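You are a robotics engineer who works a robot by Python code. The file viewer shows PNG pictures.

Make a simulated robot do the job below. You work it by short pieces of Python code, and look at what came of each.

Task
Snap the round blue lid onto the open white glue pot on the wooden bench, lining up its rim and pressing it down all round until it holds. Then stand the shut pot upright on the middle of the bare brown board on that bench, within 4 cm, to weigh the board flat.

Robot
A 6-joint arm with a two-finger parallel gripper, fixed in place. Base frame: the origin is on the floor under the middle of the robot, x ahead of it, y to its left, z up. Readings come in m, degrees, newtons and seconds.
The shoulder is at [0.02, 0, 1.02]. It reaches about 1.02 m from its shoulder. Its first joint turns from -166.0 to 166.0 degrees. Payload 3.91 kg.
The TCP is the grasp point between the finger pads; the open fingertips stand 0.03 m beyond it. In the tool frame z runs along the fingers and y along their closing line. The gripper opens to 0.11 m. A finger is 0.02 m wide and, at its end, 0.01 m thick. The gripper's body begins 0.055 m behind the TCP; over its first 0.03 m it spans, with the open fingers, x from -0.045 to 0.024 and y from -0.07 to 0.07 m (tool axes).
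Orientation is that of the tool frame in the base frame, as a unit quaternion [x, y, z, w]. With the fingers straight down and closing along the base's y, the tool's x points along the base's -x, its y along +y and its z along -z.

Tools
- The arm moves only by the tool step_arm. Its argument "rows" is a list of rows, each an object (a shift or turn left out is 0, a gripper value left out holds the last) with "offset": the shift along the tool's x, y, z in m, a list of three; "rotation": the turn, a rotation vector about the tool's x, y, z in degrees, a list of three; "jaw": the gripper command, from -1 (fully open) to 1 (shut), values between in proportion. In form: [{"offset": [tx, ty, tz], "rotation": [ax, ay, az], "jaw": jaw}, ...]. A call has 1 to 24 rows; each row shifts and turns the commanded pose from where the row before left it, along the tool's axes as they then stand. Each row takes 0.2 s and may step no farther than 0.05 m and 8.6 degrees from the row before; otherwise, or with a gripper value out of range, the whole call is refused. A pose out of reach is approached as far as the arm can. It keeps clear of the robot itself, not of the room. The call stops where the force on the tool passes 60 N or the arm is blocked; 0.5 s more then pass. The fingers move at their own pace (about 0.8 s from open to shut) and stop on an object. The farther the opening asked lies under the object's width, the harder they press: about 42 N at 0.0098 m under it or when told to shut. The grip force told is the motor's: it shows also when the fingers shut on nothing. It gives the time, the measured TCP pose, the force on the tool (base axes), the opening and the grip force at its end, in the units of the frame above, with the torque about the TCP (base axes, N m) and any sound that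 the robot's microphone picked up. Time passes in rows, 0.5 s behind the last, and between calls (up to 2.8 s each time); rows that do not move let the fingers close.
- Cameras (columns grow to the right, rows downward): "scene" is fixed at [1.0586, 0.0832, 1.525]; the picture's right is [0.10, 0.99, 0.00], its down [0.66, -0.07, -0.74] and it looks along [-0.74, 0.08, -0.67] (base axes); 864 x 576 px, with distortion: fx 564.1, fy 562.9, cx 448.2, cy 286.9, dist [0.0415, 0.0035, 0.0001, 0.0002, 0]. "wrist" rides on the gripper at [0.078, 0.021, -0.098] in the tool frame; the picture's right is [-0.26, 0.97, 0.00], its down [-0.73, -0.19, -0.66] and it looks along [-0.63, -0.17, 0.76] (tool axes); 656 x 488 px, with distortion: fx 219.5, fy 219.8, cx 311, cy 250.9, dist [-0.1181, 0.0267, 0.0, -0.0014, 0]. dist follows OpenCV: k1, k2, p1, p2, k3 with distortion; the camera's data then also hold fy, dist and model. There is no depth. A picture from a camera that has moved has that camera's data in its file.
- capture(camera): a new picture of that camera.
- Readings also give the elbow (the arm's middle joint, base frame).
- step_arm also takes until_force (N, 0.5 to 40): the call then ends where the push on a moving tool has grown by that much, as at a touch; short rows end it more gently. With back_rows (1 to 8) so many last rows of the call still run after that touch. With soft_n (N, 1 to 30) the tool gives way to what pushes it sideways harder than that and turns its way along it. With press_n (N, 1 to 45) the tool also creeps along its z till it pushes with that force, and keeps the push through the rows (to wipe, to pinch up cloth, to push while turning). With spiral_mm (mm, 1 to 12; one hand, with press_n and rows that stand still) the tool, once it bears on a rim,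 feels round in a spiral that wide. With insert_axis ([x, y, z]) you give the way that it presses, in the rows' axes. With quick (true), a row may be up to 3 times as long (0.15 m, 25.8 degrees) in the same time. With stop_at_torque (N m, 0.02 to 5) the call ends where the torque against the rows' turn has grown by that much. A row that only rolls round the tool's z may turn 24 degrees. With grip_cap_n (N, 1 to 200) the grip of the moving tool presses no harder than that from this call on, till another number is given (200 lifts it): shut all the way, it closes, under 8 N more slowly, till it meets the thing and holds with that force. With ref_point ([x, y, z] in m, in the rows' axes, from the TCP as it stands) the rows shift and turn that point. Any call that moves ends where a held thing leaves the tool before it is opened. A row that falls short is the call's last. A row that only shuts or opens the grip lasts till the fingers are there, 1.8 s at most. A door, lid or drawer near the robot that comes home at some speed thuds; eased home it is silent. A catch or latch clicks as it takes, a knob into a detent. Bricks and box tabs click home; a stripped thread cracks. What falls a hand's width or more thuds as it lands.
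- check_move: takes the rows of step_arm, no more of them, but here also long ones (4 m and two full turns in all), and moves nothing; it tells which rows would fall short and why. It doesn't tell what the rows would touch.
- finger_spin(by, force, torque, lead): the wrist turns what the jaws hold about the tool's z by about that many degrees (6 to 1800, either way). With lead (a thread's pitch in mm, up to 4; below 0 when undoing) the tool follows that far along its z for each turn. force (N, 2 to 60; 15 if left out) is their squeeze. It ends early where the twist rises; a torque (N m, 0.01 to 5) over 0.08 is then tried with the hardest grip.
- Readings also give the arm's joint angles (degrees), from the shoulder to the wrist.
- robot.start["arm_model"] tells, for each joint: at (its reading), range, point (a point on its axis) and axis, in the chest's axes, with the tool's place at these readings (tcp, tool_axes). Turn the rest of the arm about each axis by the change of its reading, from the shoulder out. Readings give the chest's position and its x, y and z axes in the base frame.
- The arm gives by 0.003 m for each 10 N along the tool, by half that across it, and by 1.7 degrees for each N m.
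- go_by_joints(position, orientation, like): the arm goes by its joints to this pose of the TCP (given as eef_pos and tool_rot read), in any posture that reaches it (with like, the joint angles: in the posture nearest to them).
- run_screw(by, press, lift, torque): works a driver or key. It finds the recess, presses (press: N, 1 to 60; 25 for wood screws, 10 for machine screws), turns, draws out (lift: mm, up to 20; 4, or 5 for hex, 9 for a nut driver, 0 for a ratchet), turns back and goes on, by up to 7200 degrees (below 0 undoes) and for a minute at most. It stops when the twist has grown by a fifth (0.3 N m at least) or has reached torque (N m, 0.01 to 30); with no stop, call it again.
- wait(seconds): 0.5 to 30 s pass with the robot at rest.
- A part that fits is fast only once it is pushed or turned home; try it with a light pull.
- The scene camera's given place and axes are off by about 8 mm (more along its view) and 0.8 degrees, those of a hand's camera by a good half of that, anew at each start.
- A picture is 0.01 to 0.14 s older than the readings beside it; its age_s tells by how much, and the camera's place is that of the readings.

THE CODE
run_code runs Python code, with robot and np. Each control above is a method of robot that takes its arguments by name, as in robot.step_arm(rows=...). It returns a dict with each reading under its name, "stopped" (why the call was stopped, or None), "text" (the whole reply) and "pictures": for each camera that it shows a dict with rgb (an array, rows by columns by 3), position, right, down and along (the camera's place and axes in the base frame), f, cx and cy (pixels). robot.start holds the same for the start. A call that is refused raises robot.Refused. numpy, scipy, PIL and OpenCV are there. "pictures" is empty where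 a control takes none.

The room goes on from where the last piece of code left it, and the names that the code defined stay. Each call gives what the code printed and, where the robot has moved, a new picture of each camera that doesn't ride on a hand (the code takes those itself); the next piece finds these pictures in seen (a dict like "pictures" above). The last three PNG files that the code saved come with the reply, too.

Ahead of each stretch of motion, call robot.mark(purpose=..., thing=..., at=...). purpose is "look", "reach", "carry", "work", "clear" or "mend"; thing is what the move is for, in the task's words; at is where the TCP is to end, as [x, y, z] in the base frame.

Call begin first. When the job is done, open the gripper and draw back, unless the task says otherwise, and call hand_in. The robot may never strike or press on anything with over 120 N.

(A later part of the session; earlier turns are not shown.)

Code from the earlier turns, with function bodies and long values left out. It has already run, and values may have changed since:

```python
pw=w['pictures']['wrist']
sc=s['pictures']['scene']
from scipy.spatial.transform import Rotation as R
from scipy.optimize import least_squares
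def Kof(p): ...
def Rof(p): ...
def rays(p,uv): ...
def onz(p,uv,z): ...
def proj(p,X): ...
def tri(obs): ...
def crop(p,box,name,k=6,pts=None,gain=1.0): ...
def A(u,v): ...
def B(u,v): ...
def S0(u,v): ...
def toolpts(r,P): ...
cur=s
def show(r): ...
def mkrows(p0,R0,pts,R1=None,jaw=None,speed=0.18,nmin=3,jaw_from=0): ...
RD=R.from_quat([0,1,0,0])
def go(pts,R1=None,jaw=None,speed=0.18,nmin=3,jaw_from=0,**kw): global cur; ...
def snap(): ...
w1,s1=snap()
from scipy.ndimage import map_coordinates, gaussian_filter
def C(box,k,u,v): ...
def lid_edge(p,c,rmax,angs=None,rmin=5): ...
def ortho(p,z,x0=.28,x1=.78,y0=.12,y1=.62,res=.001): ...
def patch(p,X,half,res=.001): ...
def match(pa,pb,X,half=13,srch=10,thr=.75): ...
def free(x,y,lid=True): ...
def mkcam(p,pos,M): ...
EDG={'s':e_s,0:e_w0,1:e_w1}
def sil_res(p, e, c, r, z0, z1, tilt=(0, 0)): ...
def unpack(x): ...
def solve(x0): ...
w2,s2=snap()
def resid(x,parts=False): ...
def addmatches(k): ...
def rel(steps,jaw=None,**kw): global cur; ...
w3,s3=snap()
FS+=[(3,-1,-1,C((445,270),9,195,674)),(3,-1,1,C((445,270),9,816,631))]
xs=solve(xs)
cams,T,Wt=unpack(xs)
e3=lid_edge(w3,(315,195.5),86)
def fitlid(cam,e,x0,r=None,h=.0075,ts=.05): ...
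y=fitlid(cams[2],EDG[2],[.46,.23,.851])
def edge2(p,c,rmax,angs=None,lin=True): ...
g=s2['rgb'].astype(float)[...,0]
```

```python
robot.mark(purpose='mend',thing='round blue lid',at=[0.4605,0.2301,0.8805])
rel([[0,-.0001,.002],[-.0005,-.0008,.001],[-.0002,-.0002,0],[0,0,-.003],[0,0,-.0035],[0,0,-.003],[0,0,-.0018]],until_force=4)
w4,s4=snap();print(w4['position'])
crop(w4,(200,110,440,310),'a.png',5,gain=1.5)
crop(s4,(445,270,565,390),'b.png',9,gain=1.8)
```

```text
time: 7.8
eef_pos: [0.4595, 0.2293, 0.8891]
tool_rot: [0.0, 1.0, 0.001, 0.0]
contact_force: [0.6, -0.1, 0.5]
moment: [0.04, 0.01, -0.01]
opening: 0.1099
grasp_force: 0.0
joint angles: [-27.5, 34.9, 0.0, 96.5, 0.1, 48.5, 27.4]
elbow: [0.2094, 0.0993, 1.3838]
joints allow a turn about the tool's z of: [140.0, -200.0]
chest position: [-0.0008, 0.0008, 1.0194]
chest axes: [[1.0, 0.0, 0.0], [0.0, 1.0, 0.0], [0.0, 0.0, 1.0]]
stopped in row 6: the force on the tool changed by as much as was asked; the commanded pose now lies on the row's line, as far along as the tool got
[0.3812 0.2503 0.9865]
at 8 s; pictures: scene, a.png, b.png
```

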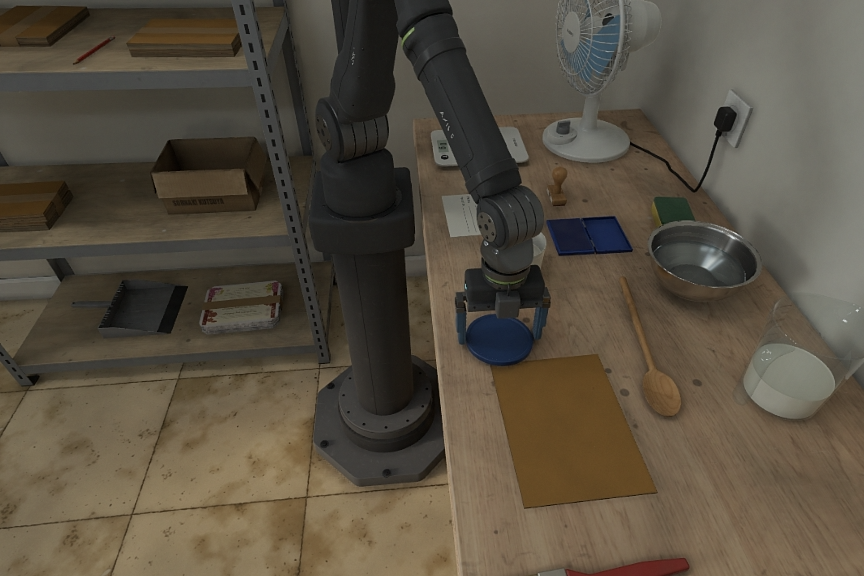

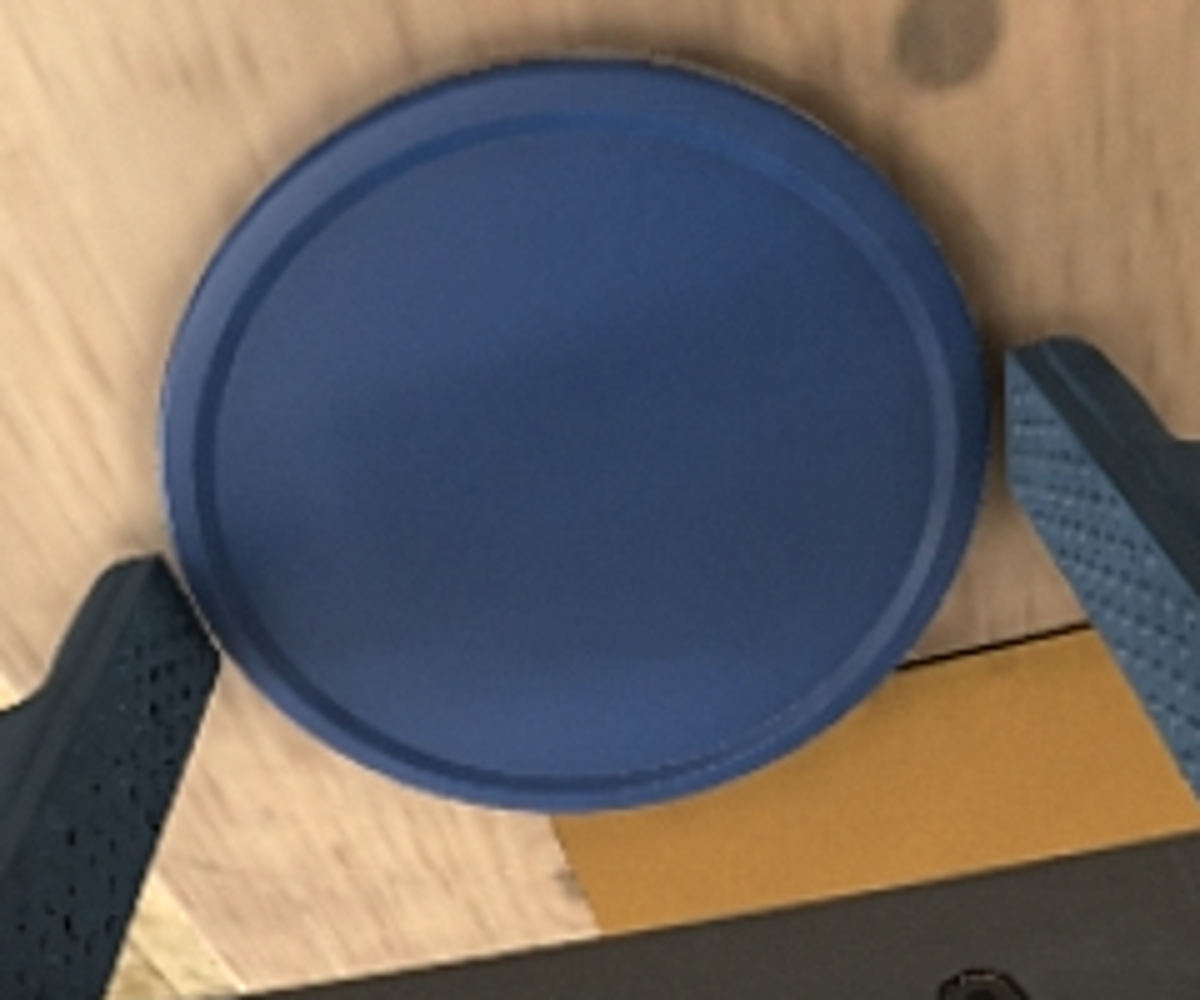

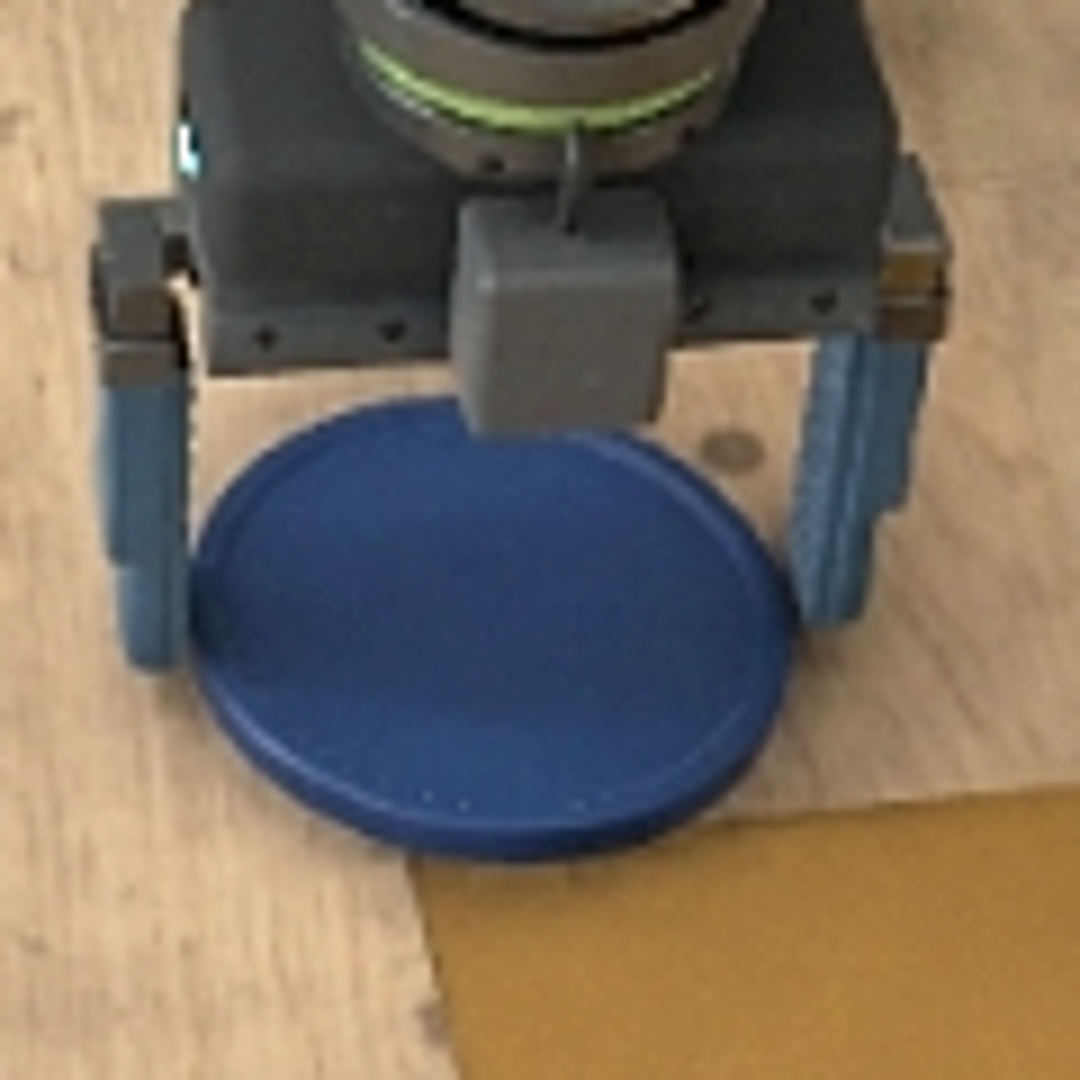

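```python
addmatches(4)
xs=solve(xs)
cams,T,Wt=unpack(xs)
print('tcp est',T[2][0],T[3][0],T[4][0])
for k,p,c,rm in((2,w2,(318.5,189.5),81),(3,w3,(315,195.5),86),(4,w4,(315,196.5),86)):
    e=edge2(p,np.array(c),rm,np.arange(0,360,3),False)
    y=fitlid(cams[k],e,[.46,.23,.851],r=.0541,h=.008);print(k,y[:3]-T[k][0])
crop(w4,(220,205,270,255),'a.png',16,gain=2)
crop(w4,(375,165,425,215),'b.png',16,gain=2)
```

```text
matches 36
scene [ 0.0034  0.0049  0.0044  0.0021 -0.0105  0.0056] [0.0014 0.0014 0.0015 0.0006 0.0007 0.0021]
wrist [-0.0047 -0.0042  0.0037 -0.0022 -0.0015  0.0019] [0.0003 0.0003 0.0008 0.0006 0.0006 0.002 ]
zt,lx,ly,lr,lh,fw,fz,bias,tilt [ 0.8491  0.4601  0.2298  0.0538  0.0074  0.0095  0.03    0.0477  0.0034 -0.0193] [0.0008 0.0004 0.0004 0.0002 0.0004 0.0002 0.0007 0.0852 0.0031 0.0027]
[[-0.0004  0.001  -0.0005  0.0003 -0.0004 -0.0001]
 [ 0.0004 -0.0003 -0.0005 -0.0006  0.0005  0.0002]
 [-0.0002 -0.0002 -0.0003 -0.0003  0.0003 -0.0003]
 [ 0.0003 -0.0001  0.0004  0.0005 -0.0002  0.0002]
 [ 0.0004  0.0001 -0.      0.0002 -0.0002  0.0001]]
{'prior': 0.73, 'pose': 0.49, 'lm': 0.46, 'fw': 0.64, 'fs': 0.49, 'lids': 0.37, 'lid0': 0.27, 'lid1': 0.72, 'lid2': 1.32}
tcp est [0.4588 0.2278 0.9017] [0.4612 0.2312 0.889 ] [0.4599 0.2294 0.8891]
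[ 0.4604  0.2296  0.8495  0.0097 -0.0257  0.0541] [0.0002 0.0001 0.0003 0.0047 0.0047 0.0001] 0.39452083509700053
2 [ 0.0016  0.0019 -0.0523]
[ 0.4606  0.2301  0.8513  0.0707 -0.0105  0.0541] [0.0002 0.0001 0.0003 0.0044 0.0038 0.0001] 0.537095077783721
3 [-0.0006 -0.0011 -0.0377]
[ 0.4605  0.2289  0.8507 -0.0244 -0.0239  0.0541] [0.0002 0.0001 0.0003 0.0045 0.0046 0.0001] 0.4004477574236874
4 [ 0.0006 -0.0005 -0.0384]
at 8 s; pictures: a.png, b.png
```

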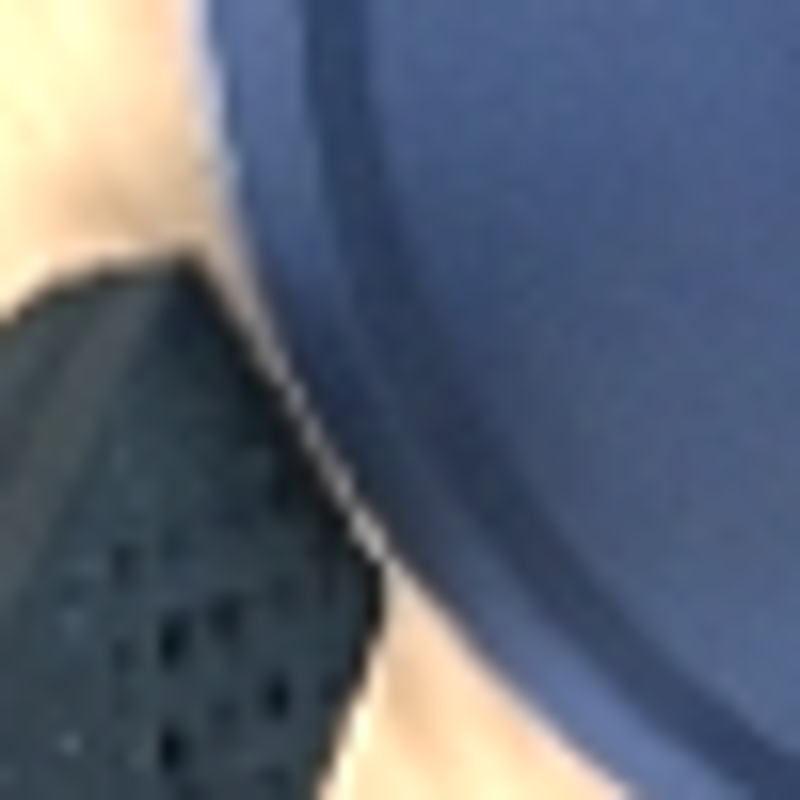

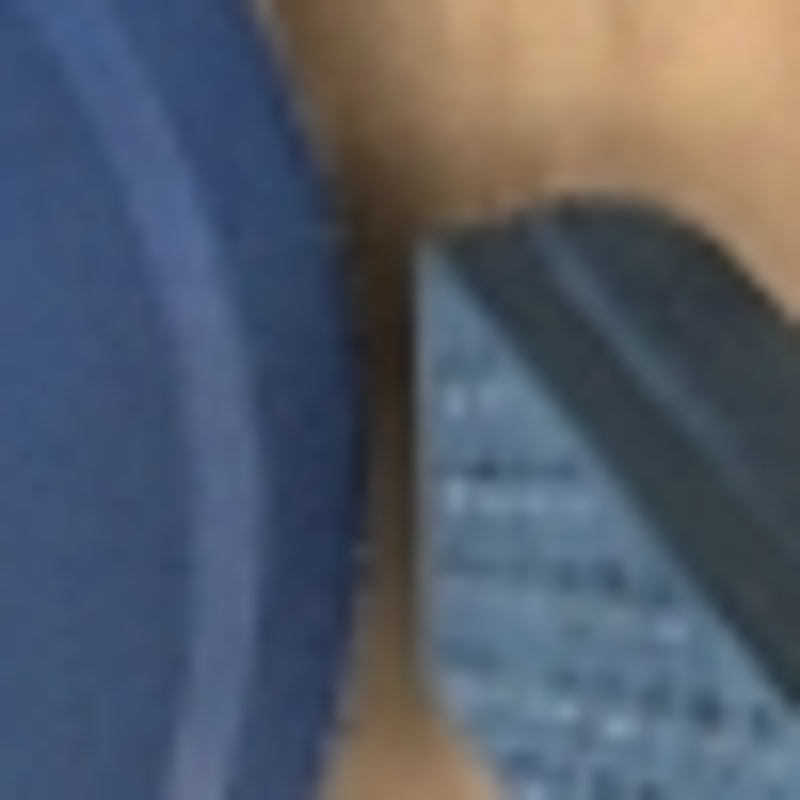

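```python
def relrot(steps,jaw=None,**kw):
    """steps: (base shift, base rotvec deg)"""
    global cur
    Rt=R.from_quat(cur['tool_rot']);rows=[]
    for d,a in steps:
        row={'offset':Rt.inv().apply(d).tolist(),'rotation':Rt.inv().apply(a).tolist()}
        Rt=R.from_rotvec(np.radians(a))*Rt
        if jaw is not None: row['jaw']=jaw
        rows.append(row)
    cur=robot.step_arm(rows=rows,**kw);show(cur);return cur
robot.mark(purpose='mend',thing='round blue lid',at=[0.4603,0.2335,0.881])
Z=[0,0,0]
relrot([([0,-.0003,-.001],[1.7,0,0]),([0,0,-.0025],[1.7,0,0]),([0,.0018,0],Z),([0,.0015,0],Z),([0,.0006,-.0005],[-1.7,0,0]),([0,.0004,-.001],[-1.7,0,0]),([0,0,-.002],Z),([0,0,-.001],Z)],until_force=16,ref_point=[0,-.055,.03])
w5,s5=snap();print(w5['position'])
crop(w5,(200,110,440,310),'a.png',5,gain=1.5)
crop(s5,(445,270,565,390),'b.png',9,gain=1.8)
```

```text
time: 10.1
eef_pos: [0.4605, 0.2331, 0.8873]
tool_rot: [-0.001, 1.0, 0.007, 0.002]
contact_force: [1.0, 0.1, 3.0]
moment: [0.12, 0.0, 0.04]
opening: 0.1099
grasp_force: 0.1
joint angles: [-27.7, 34.9, 0.0, 96.7, 0.8, 47.8, 27.1]
elbow: [0.2094, 0.0993, 1.3838]
joints allow a turn about the tool's z of: [140.0, -200.0]
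chest position: [-0.0008, 0.0008, 1.0194]
chest axes: [[1.0, 0.0, 0.0], [0.0, 1.0, 0.0], [0.0, 0.0, 1.0]]
stopped in row 8: the force on the tool changed by as much as was asked; the commanded pose now lies on the row's line, as far along as the tool got
[0.3799 0.2527 0.9861]
at 10 s; pictures: scene, a.png, b.png
```

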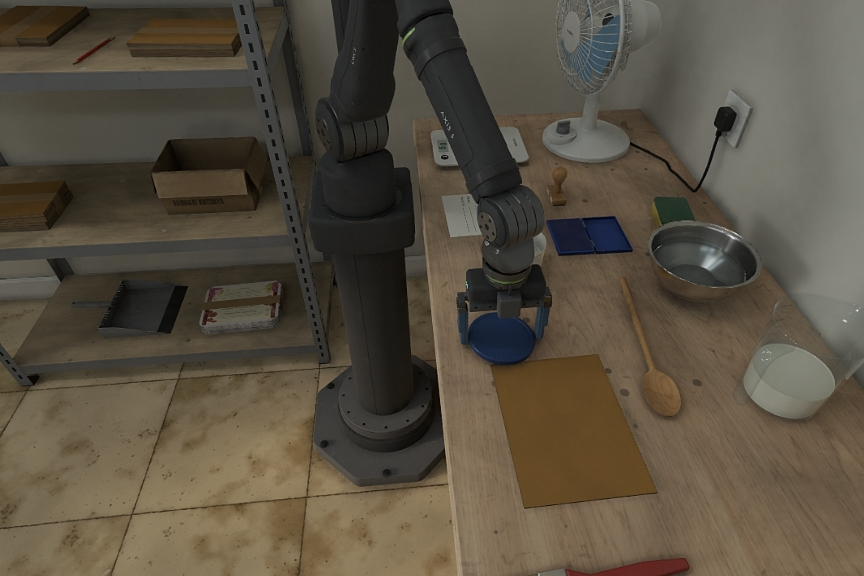

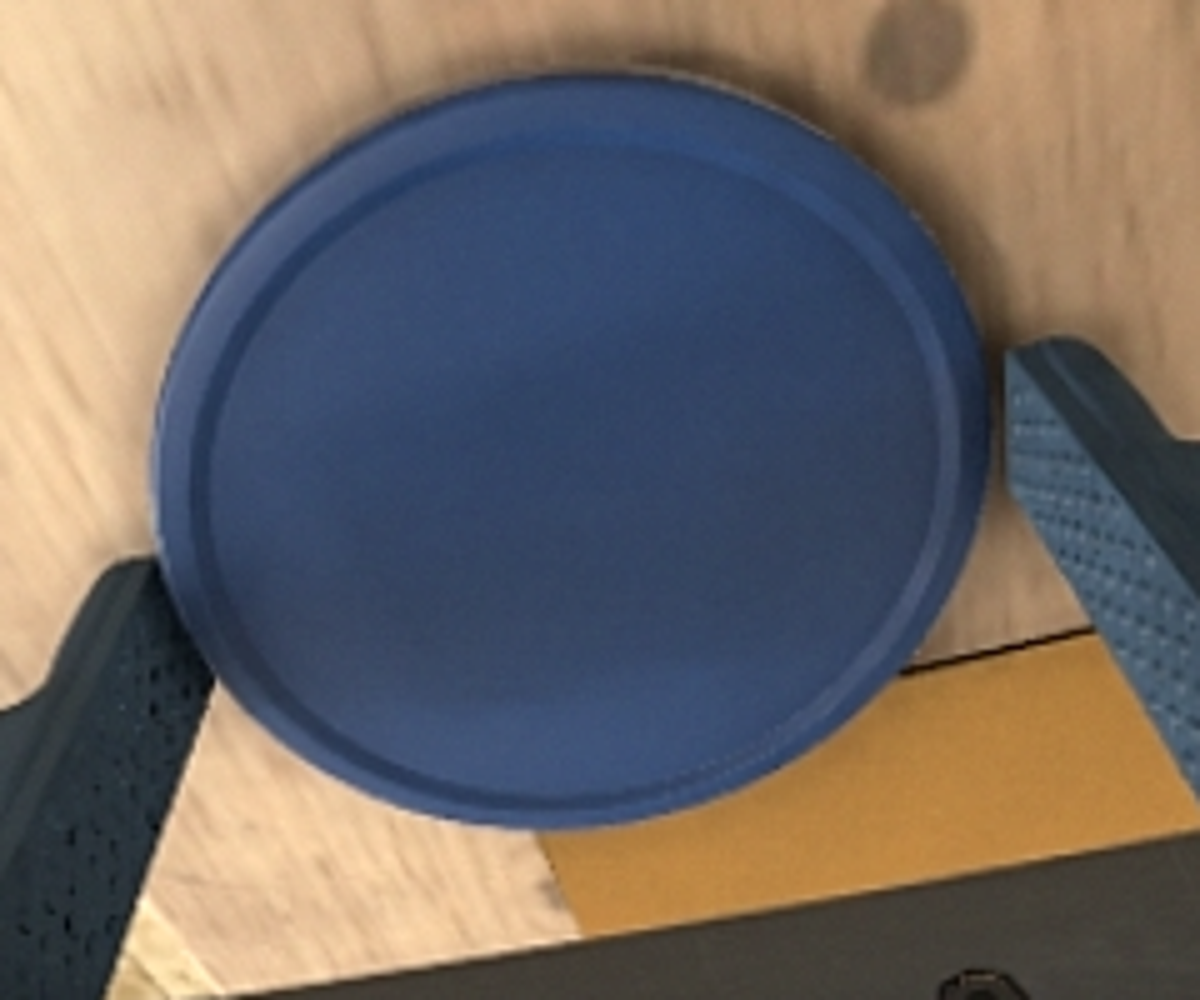

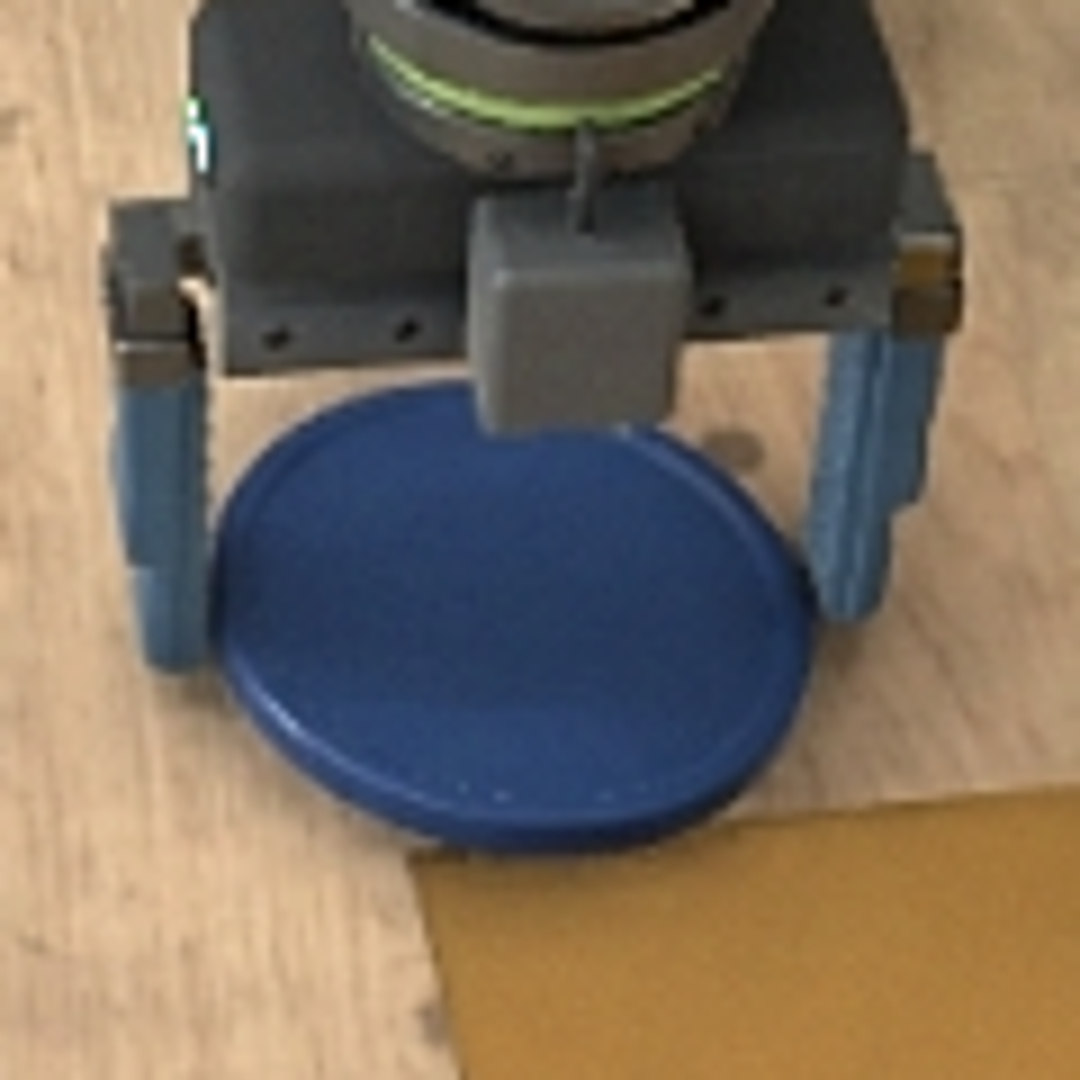

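```python
addmatches(5)
xs=solve(xs)
cams,T,Wt=unpack(xs)
print('tcp est',T[5][0],(T[5][1]*RD.inv()).as_rotvec())
e=edge2(w5,np.array((314,200)),88,np.arange(0,360,3),False)
y=fitlid(cams[5],e,[.46,.23,.851],r=.0541,h=.008);print(y[:3]-T[5][0])
def avg(cam,n=8):
    ps=[robot.capture(camera=cam)['pictures'][cam] for _ in range(n)]
    q=dict(ps[0]);q['rgb']=np.mean([p['rgb'] for p in ps],0);return q
wa=avg('wrist');sa=avg('scene')
crop(wa,(215,195,275,255),'a.png',14,gain=2.5)
crop(sa,(450,305,550,375),'b.png',12,gain=2.2)
crop(wa,(0,0,656,488),'c.png',2)
```

```text
matches 38
scene [ 0.0038  0.0048  0.0044  0.0022 -0.0104  0.0055] [0.0014 0.0014 0.0015 0.0006 0.0007 0.002 ]
wrist [-0.0047 -0.0041  0.0036 -0.0019 -0.0014  0.0022] [0.0002 0.0003 0.0008 0.0006 0.0006 0.002 ]
zt,lx,ly,lr,lh,fw,fz,bias,tilt [ 0.849   0.4602  0.23    0.0538  0.0074  0.0095  0.03    0.0443  0.0033 -0.0193] [0.0008 0.0004 0.0003 0.0002 0.0004 0.0002 0.0007 0.0851 0.0031 0.0027]
[[-0.0004  0.001  -0.0004  0.0005 -0.0004  0.    ]
 [ 0.0005 -0.0001 -0.0006 -0.0005  0.0004  0.0003]
 [-0.0001 -0.0001 -0.0003 -0.0001  0.0002 -0.0002]
 [ 0.0004 -0.      0.0003  0.0006 -0.0003  0.0003]
 [ 0.0005  0.0002 -0.0001  0.0003 -0.0003  0.0001]
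 [-0.0015 -0.0004  0.0007 -0.0009  0.0003 -0.0005]]
{'prior': 0.74, 'pose': 0.56, 'lm': 0.45, 'fw': 0.66, 'fs': 0.5, 'lids': 0.37, 'lid0': 0.26, 'lid1': 0.72, 'lid2': 1.32}
tcp est [0.459  0.2327 0.888 ] [ 0.0131 -0.0037  0.0015]
[ 0.4606  0.2326  0.8532 -0.0792  0.0056  0.0541] [0.0002 0.0001 0.0003 0.0039 0.0039 0.0001] 0.3905881315552646
[ 0.0015 -0.     -0.0348]
at 10 s; pictures: a.png, b.png, c.png
```

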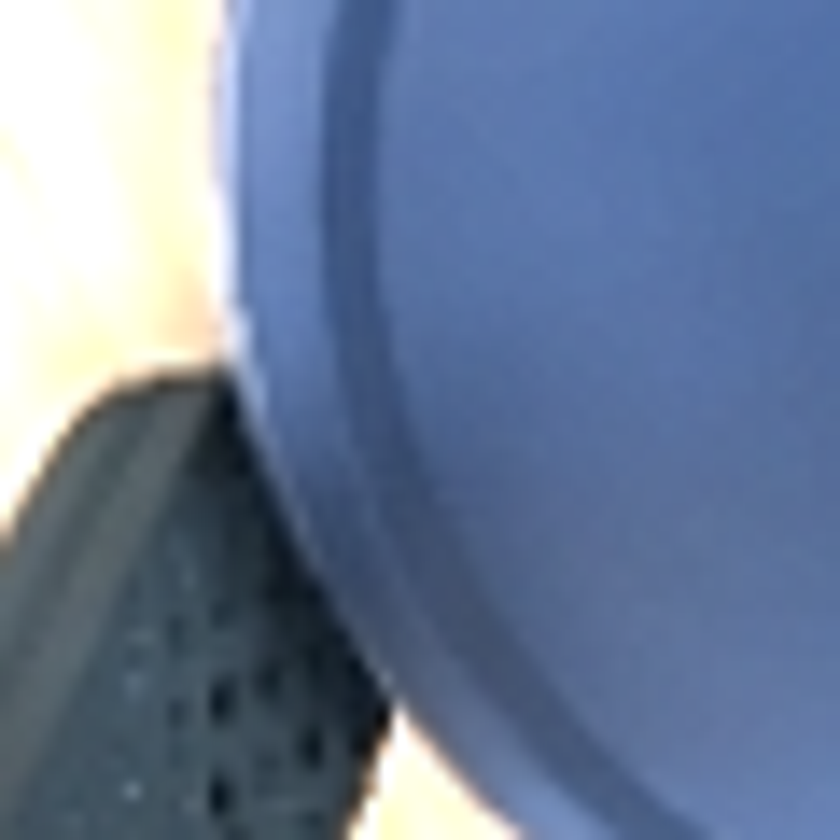

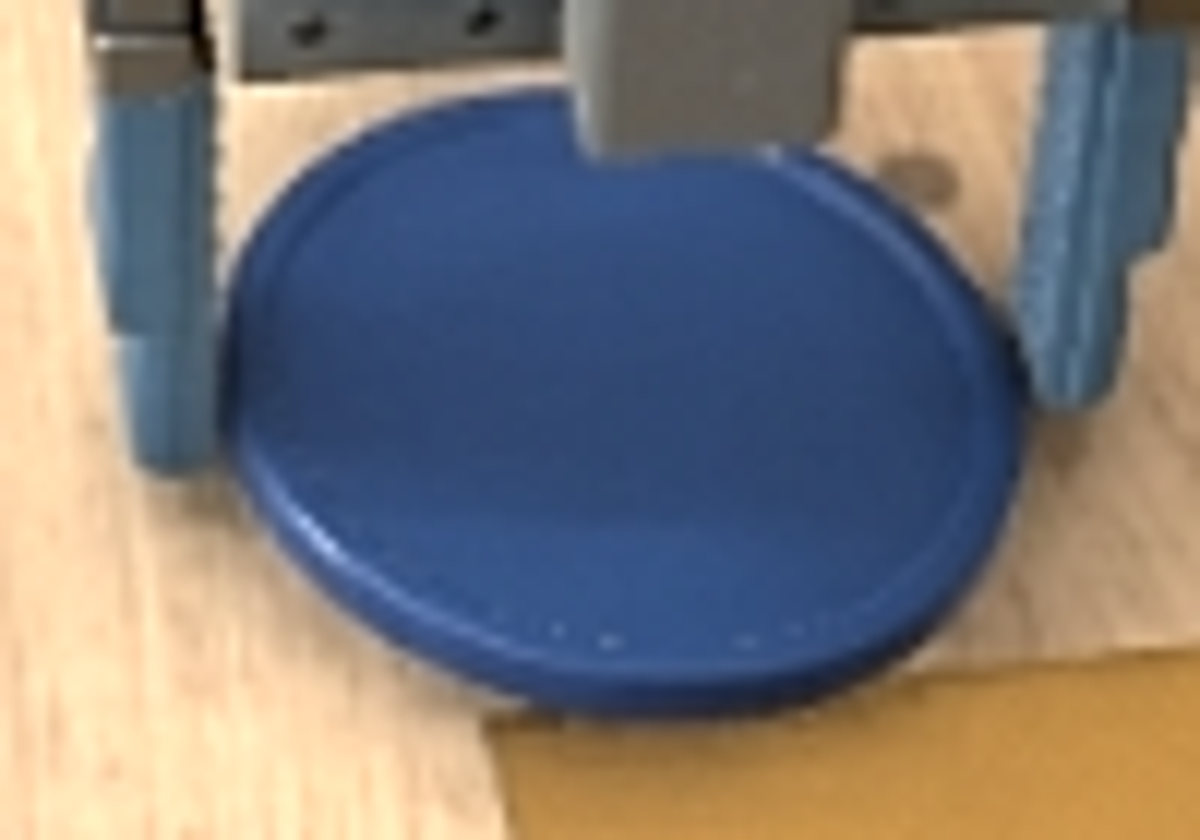

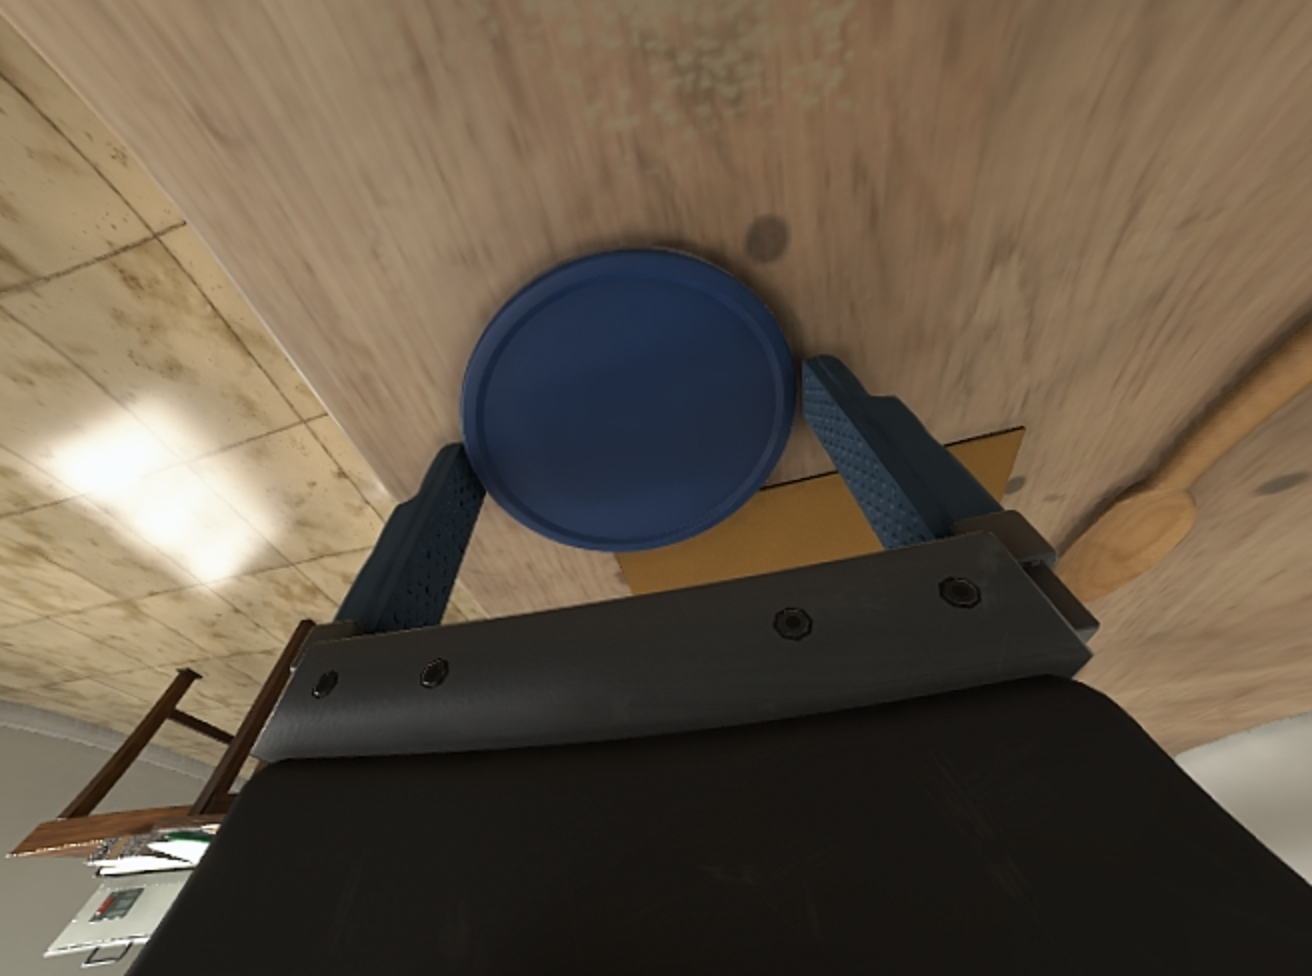

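```python
robot.mark(purpose='mend',thing='round blue lid',at=[0.431,0.2325,0.881])
rel([[0,-.0008,.004],[-.002,-.0004,.002],[-.008,0,0],[-.010,0,0],[-.007,0,-.001],[-.002,0,-.003],[0,0,-.004],[0,0,-.0025],[0,0,-.001]],until_force=5)
w6,s6=snap();print(w6['position'])
crop(w6,(200,130,440,330),'a.png',5,gain=1.5)
crop(s6,(445,270,565,390),'b.png',9,gain=1.8)
```

```text
time: 12.7
eef_pos: [0.4294, 0.2319, 0.8815]
tool_rot: [-0.001, 1.0, 0.0, 0.001]
contact_force: [0.1, 0.3, 0.0]
moment: [-0.02, -0.03, -0.01]
opening: 0.1099
grasp_force: 0.2
joint angles: [-29.6, 33.1, 0.0, 101.0, -0.1, 45.7, 29.6]
elbow: [0.1975, 0.1021, 1.3868]
joints allow a turn about the tool's z of: [140.0, -200.0]
chest position: [-0.0008, 0.0008, 1.0194]
chest axes: [[1.0, 0.0, 0.0], [0.0, 1.0, 0.0], [0.0, 0.0, 1.0]]
[0.3517 0.2547 0.9799]
at 13 s; pictures: scene, a.png, b.png
```

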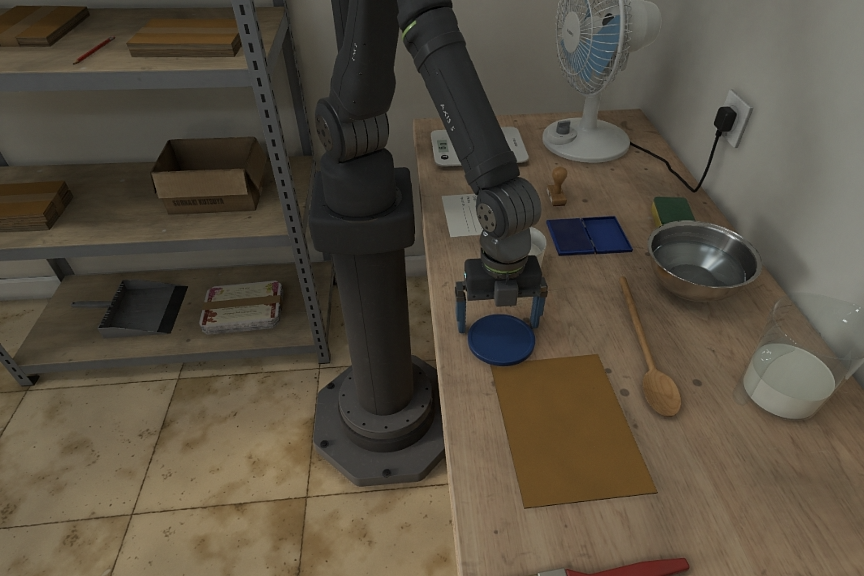

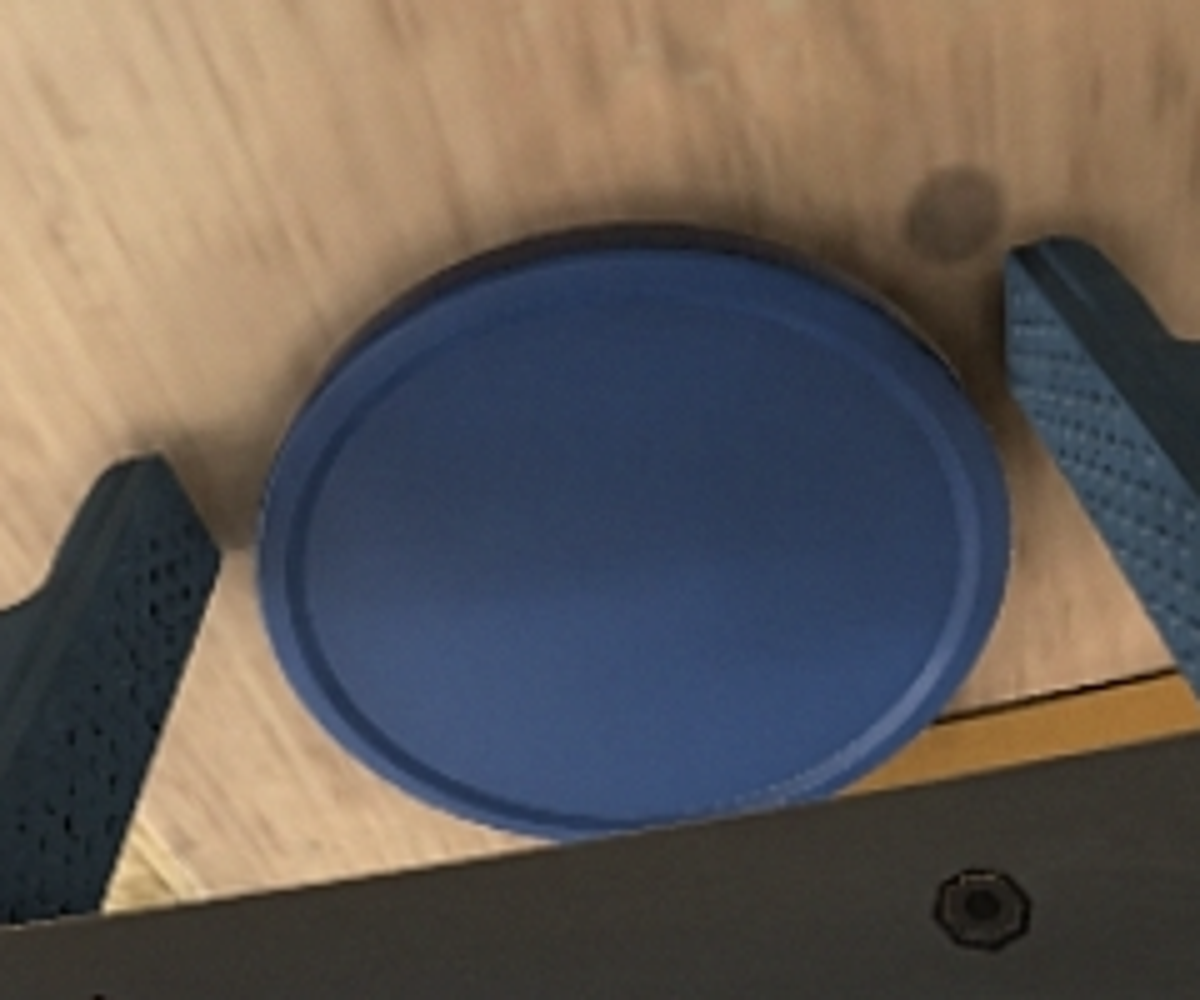

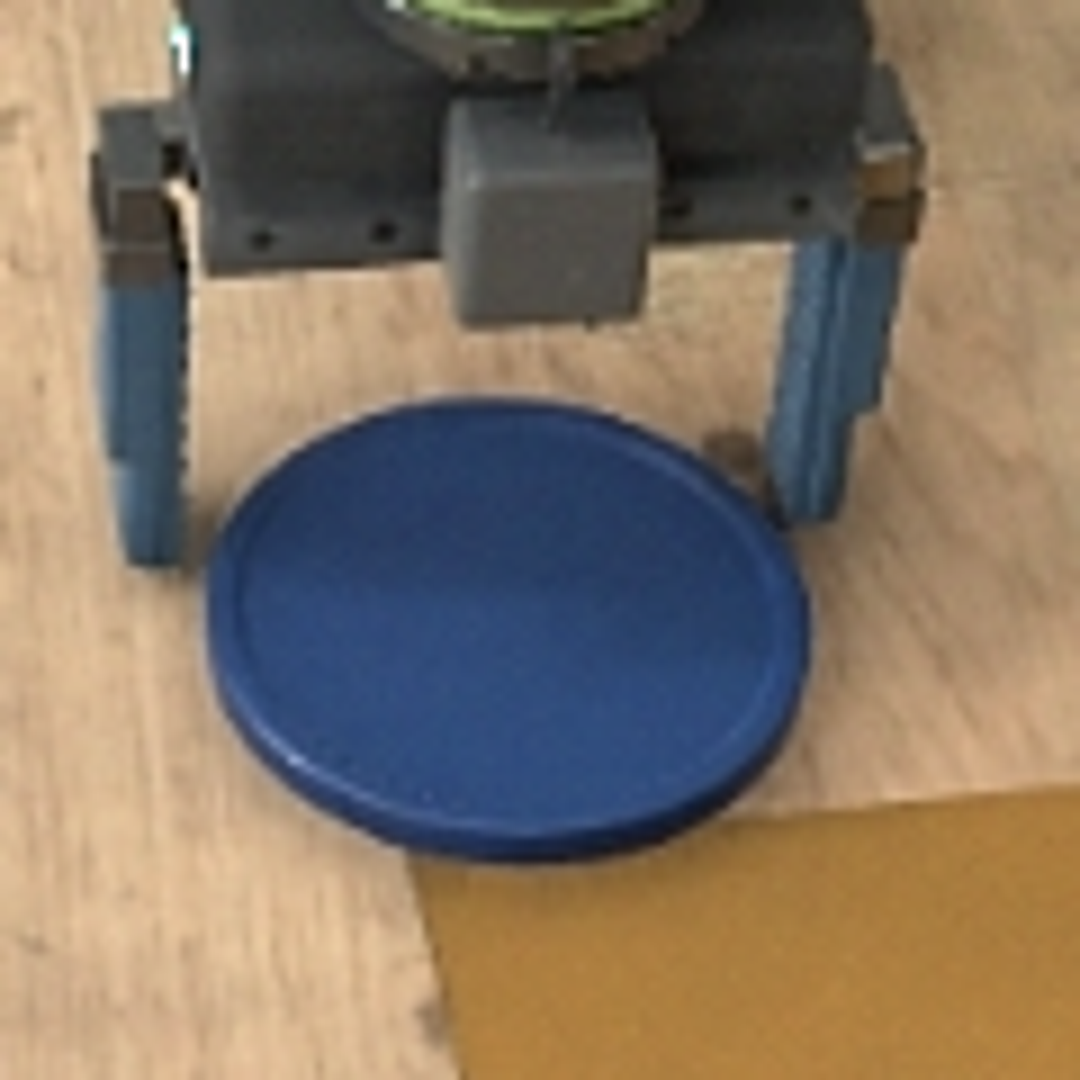

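```python
robot.mark(purpose='reach',thing='round blue lid',at=[0.447,0.2325,0.881])
rows=[{'offset':[-.004,.0003,0.0003]},{'offset':[-.006,.0003,0]},{'offset':[-.005,0,0]},{'offset':[-.002,0,0]},{'jaw':1}]
cur=robot.step_arm(rows=rows,grip_cap_n=25);show(cur)
w7,s7=snap();print(w7['position'])
crop(w7,(200,130,440,330),'a.png',5,gain=1.5)
crop(s7,(445,270,565,390),'b.png',9,gain=1.8)
```

```text
time: 14.6
eef_pos: [0.4468, 0.2335, 0.882]
tool_rot: [-0.001, 1.0, 0.0, 0.001]
contact_force: [-0.5, 0.2, -0.7]
moment: [-0.01, 0.01, 0.02]
opening: 0.1083
grasp_force: 25.1
joint angles: [-28.7, 34.7, 0.0, 98.4, 0.0, 46.8, 28.6]
elbow: [0.2062, 0.1017, 1.3815]
joints allow a turn about the tool's z of: [140.0, -200.0]
chest position: [-0.0008, 0.0008, 1.0194]
chest axes: [[1.0, 0.0, 0.0], [0.0, 1.0, 0.0], [0.0, 0.0, 1.0]]
[0.369  0.254  0.9808]
at 15 s; pictures: scene, a.png, b.png
```

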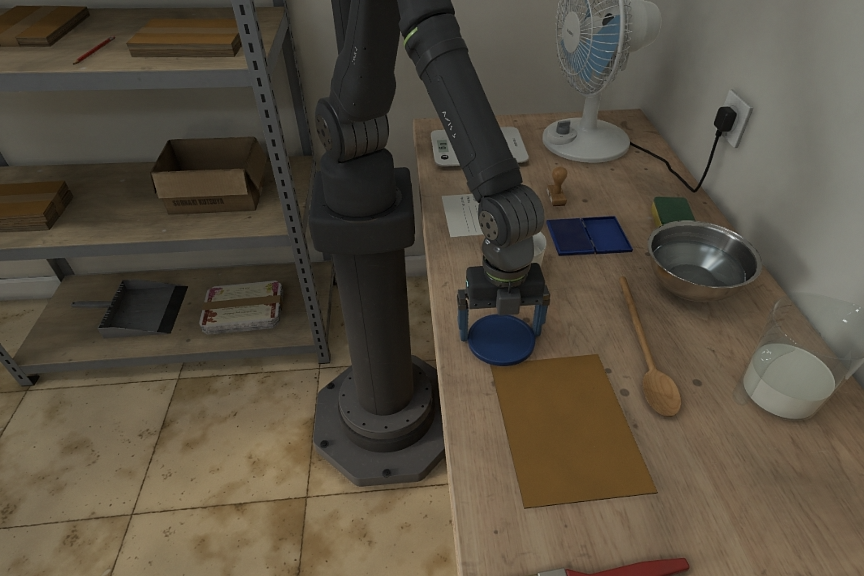

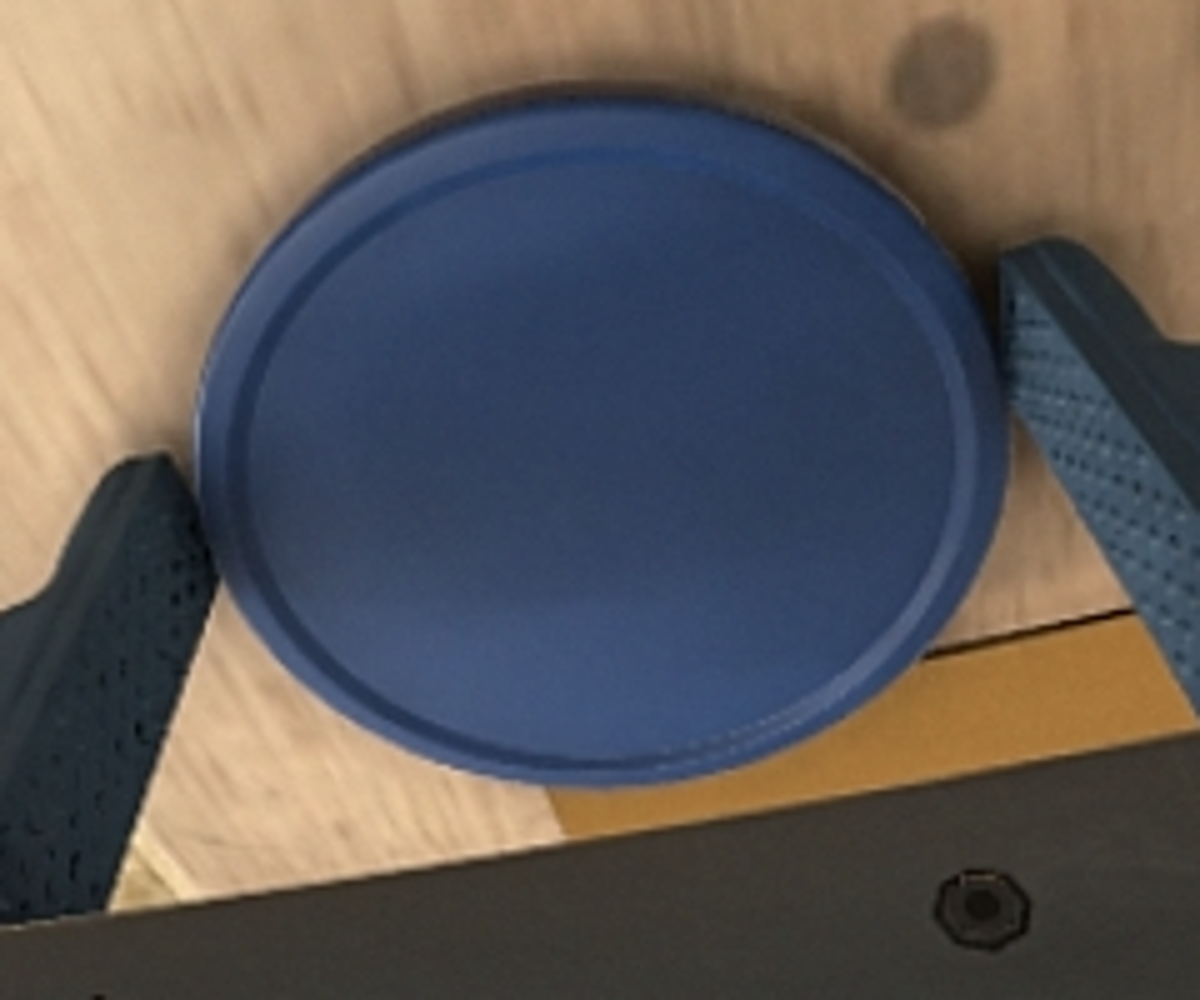

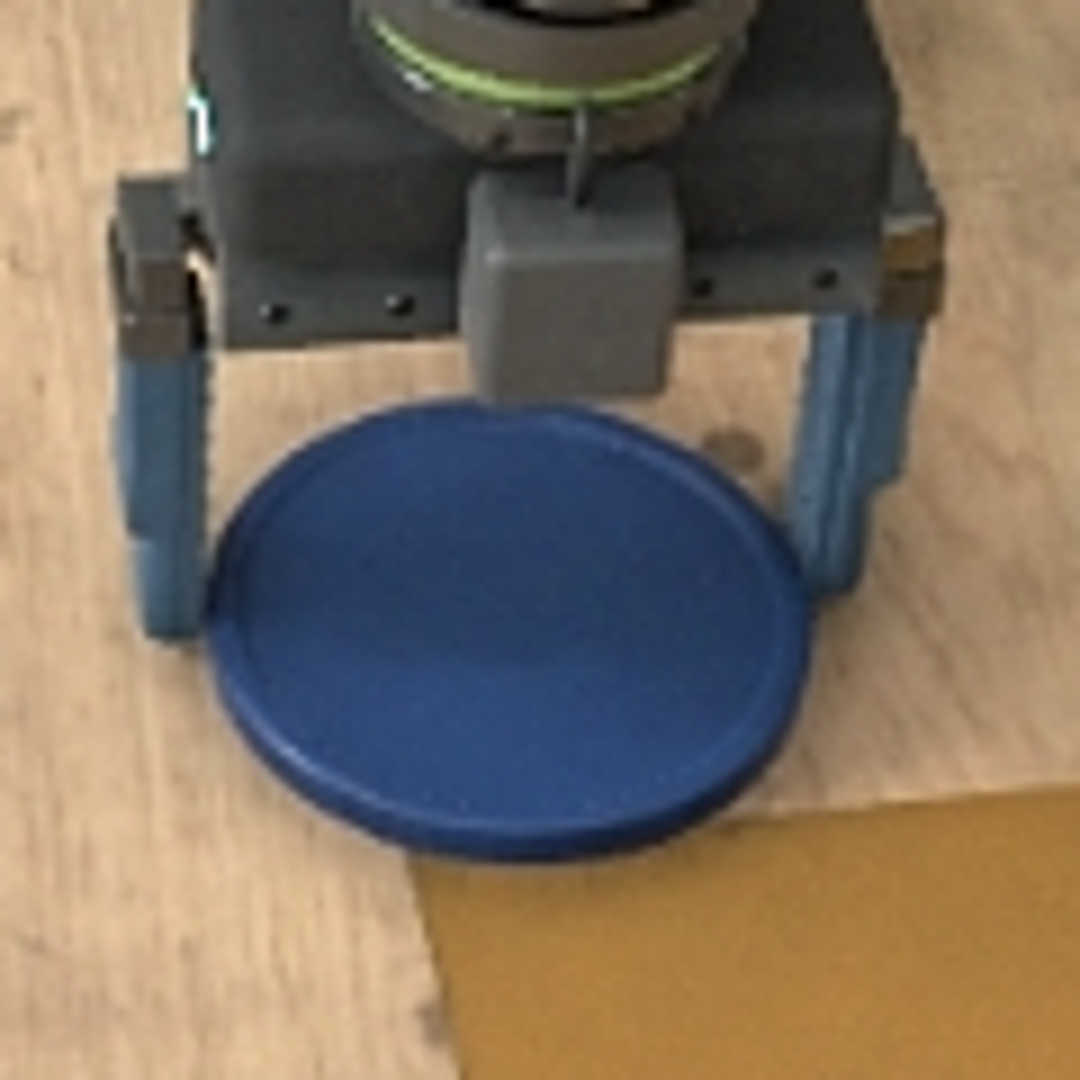

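```python
addmatches(6);addmatches(7)
xs=solve(xs)
cams,T,Wt=unpack(xs)
e=edge2(w7,np.array((320,217)),88,np.arange(0,360,3),False)
y=fitlid(cams[7],e,[.46,.23,.851],r=.0541,h=.008);print('lid-tcp',y[:3]-T[7][0])
P_=lambda u,v:C((475,212),12,u,v)
rim=[P_(*q) for q in [(157,340),(172,285),(215,228),(345,150),(470,131),(600,146),(720,190),(810,258),(848,315),(859,365),(845,430)]]
bot=[P_(*q) for q in [(175,745),(212,805),(290,866),(390,900),(480,910),(580,900),(680,860),(750,795),(778,730)]]
S=cams['s']
def circ(X):
    o=least_squares(lambda y:np.hypot(X[:,0]-y[0],X[:,1]-y[1])-y[2],[*X[:,:2].mean(0),.05]);return o.x,o.fun.std()
print('bottom',circ(onz(S,bot,xs[12]+.001)))
for z in (.915,.92,.925,.93): print(z,circ(onz(S,rim+[P_(530,566),P_(410,553),P_(700,543)],z)))
print('board',onz(S,[B(713,269),B(1012,960),B(346,1039)],xs[12]+.002))
```

```text
matches 39
matches 40
scene [ 0.0036  0.0047  0.0043  0.0023 -0.0104  0.0055] [0.0013 0.0013 0.0015 0.0005 0.0006 0.002 ]
wrist [-0.0047 -0.0041  0.0037 -0.002  -0.0015  0.0023] [0.0002 0.0002 0.0008 0.0005 0.0005 0.0019]
zt,lx,ly,lr,lh,fw,fz,bias,tilt [ 0.849   0.4602  0.23    0.0538  0.0074  0.0095  0.03    0.0429  0.0034 -0.0194] [0.0008 0.0003 0.0003 0.0002 0.0004 0.0002 0.0007 0.085  0.0031 0.0027]
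[[-0.0004  0.0011 -0.0005  0.0005 -0.0004  0.0002]
 [ 0.0005 -0.0002 -0.0006 -0.0005  0.0005  0.0004]
 [-0.0001 -0.0001 -0.0003 -0.0002  0.0003 -0.0001]
 [ 0.0004 -0.      0.0003  0.0005 -0.0003  0.0004]
 [ 0.0005  0.0002 -0.0001  0.0003 -0.0002  0.0003]
 [-0.0015 -0.0004  0.0007 -0.001   0.0003 -0.0004]
 [ 0.0002  0.0008  0.0009  0.0001 -0.0002 -0.0003]
 [ 0.0002 -0.0002 -0.0004  0.0002  0.0001 -0.0004]]
{'prior': 0.74, 'pose': 0.58, 'lm': 0.45, 'fw': 0.66, 'fs': 0.51, 'lids': 0.37, 'lid0': 0.26, 'lid1': 0.72, 'lid2': 1.32}
[ 0.4602  0.233   0.8497  0.0123 -0.0247  0.0541] [0.0002 0.0001 0.0003 0.0032 0.0033 0.0001] 0.40228143082774287
lid-tcp [ 0.0132 -0.0004 -0.0319]
bottom (array([0.2897, 0.2851, 0.0467]), np.float64(0.0005421943309762201))
0.915 (array([0.2831, 0.2875, 0.0517]), np.float64(0.0006608593397991534))
0.92 (array([0.2894, 0.2858, 0.0513]), np.float64(0.0006554803418944908))
0.925 (array([0.2958, 0.2842, 0.0509]), np.float64(0.0006501013439898502))
0.93 (array([0.3021, 0.2826, 0.0505]), np.float64(0.0006447223460852088))
board [[0.5012 0.3798 0.851 ]
 [0.7321 0.3875 0.851 ]
 [0.738  0.2157 0.851 ]]
at 15 s; pictures: none, as the robot has not moved
```

```python
robot.mark(purpose='carry',thing='round blue lid',at=[0.2763,0.286,0.945])
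go([[0.446,0.2335,0.965],[0.40,0.25,0.98],[0.315,0.275,0.977]],speed=.15)
w8,s8=snap();print(w8['position'])
crop(w8,(150,20,450,320),'a.png',4,gain=1.3)
crop(s8,(460,170,580,290),'b.png',9,gain=1.6)
```

```text
time: 17.1
eef_pos: [0.3154, 0.2738, 0.9785]
tool_rot: [-0.001, 1.0, 0.0, 0.001]
contact_force: [-0.1, -1.0, 0.3]
moment: [0.02, 0.02, 0.01]
opening: 0.1083
grasp_force: 24.6
joint angles: [-42.9, 16.1, 0.0, 108.0, -0.1, 55.8, 42.9]
elbow: [0.0839, 0.0601, 1.4306]
joints allow a turn about the tool's z of: [130.0, -210.0]
chest position: [-0.0008, 0.0008, 1.0194]
chest axes: [[1.0, 0.0, 0.0], [0.0, 1.0, 0.0], [0.0, 0.0, 1.0]]
[0.2375 0.2952 1.0752]
at 17 s; pictures: scene, a.png, b.png
```

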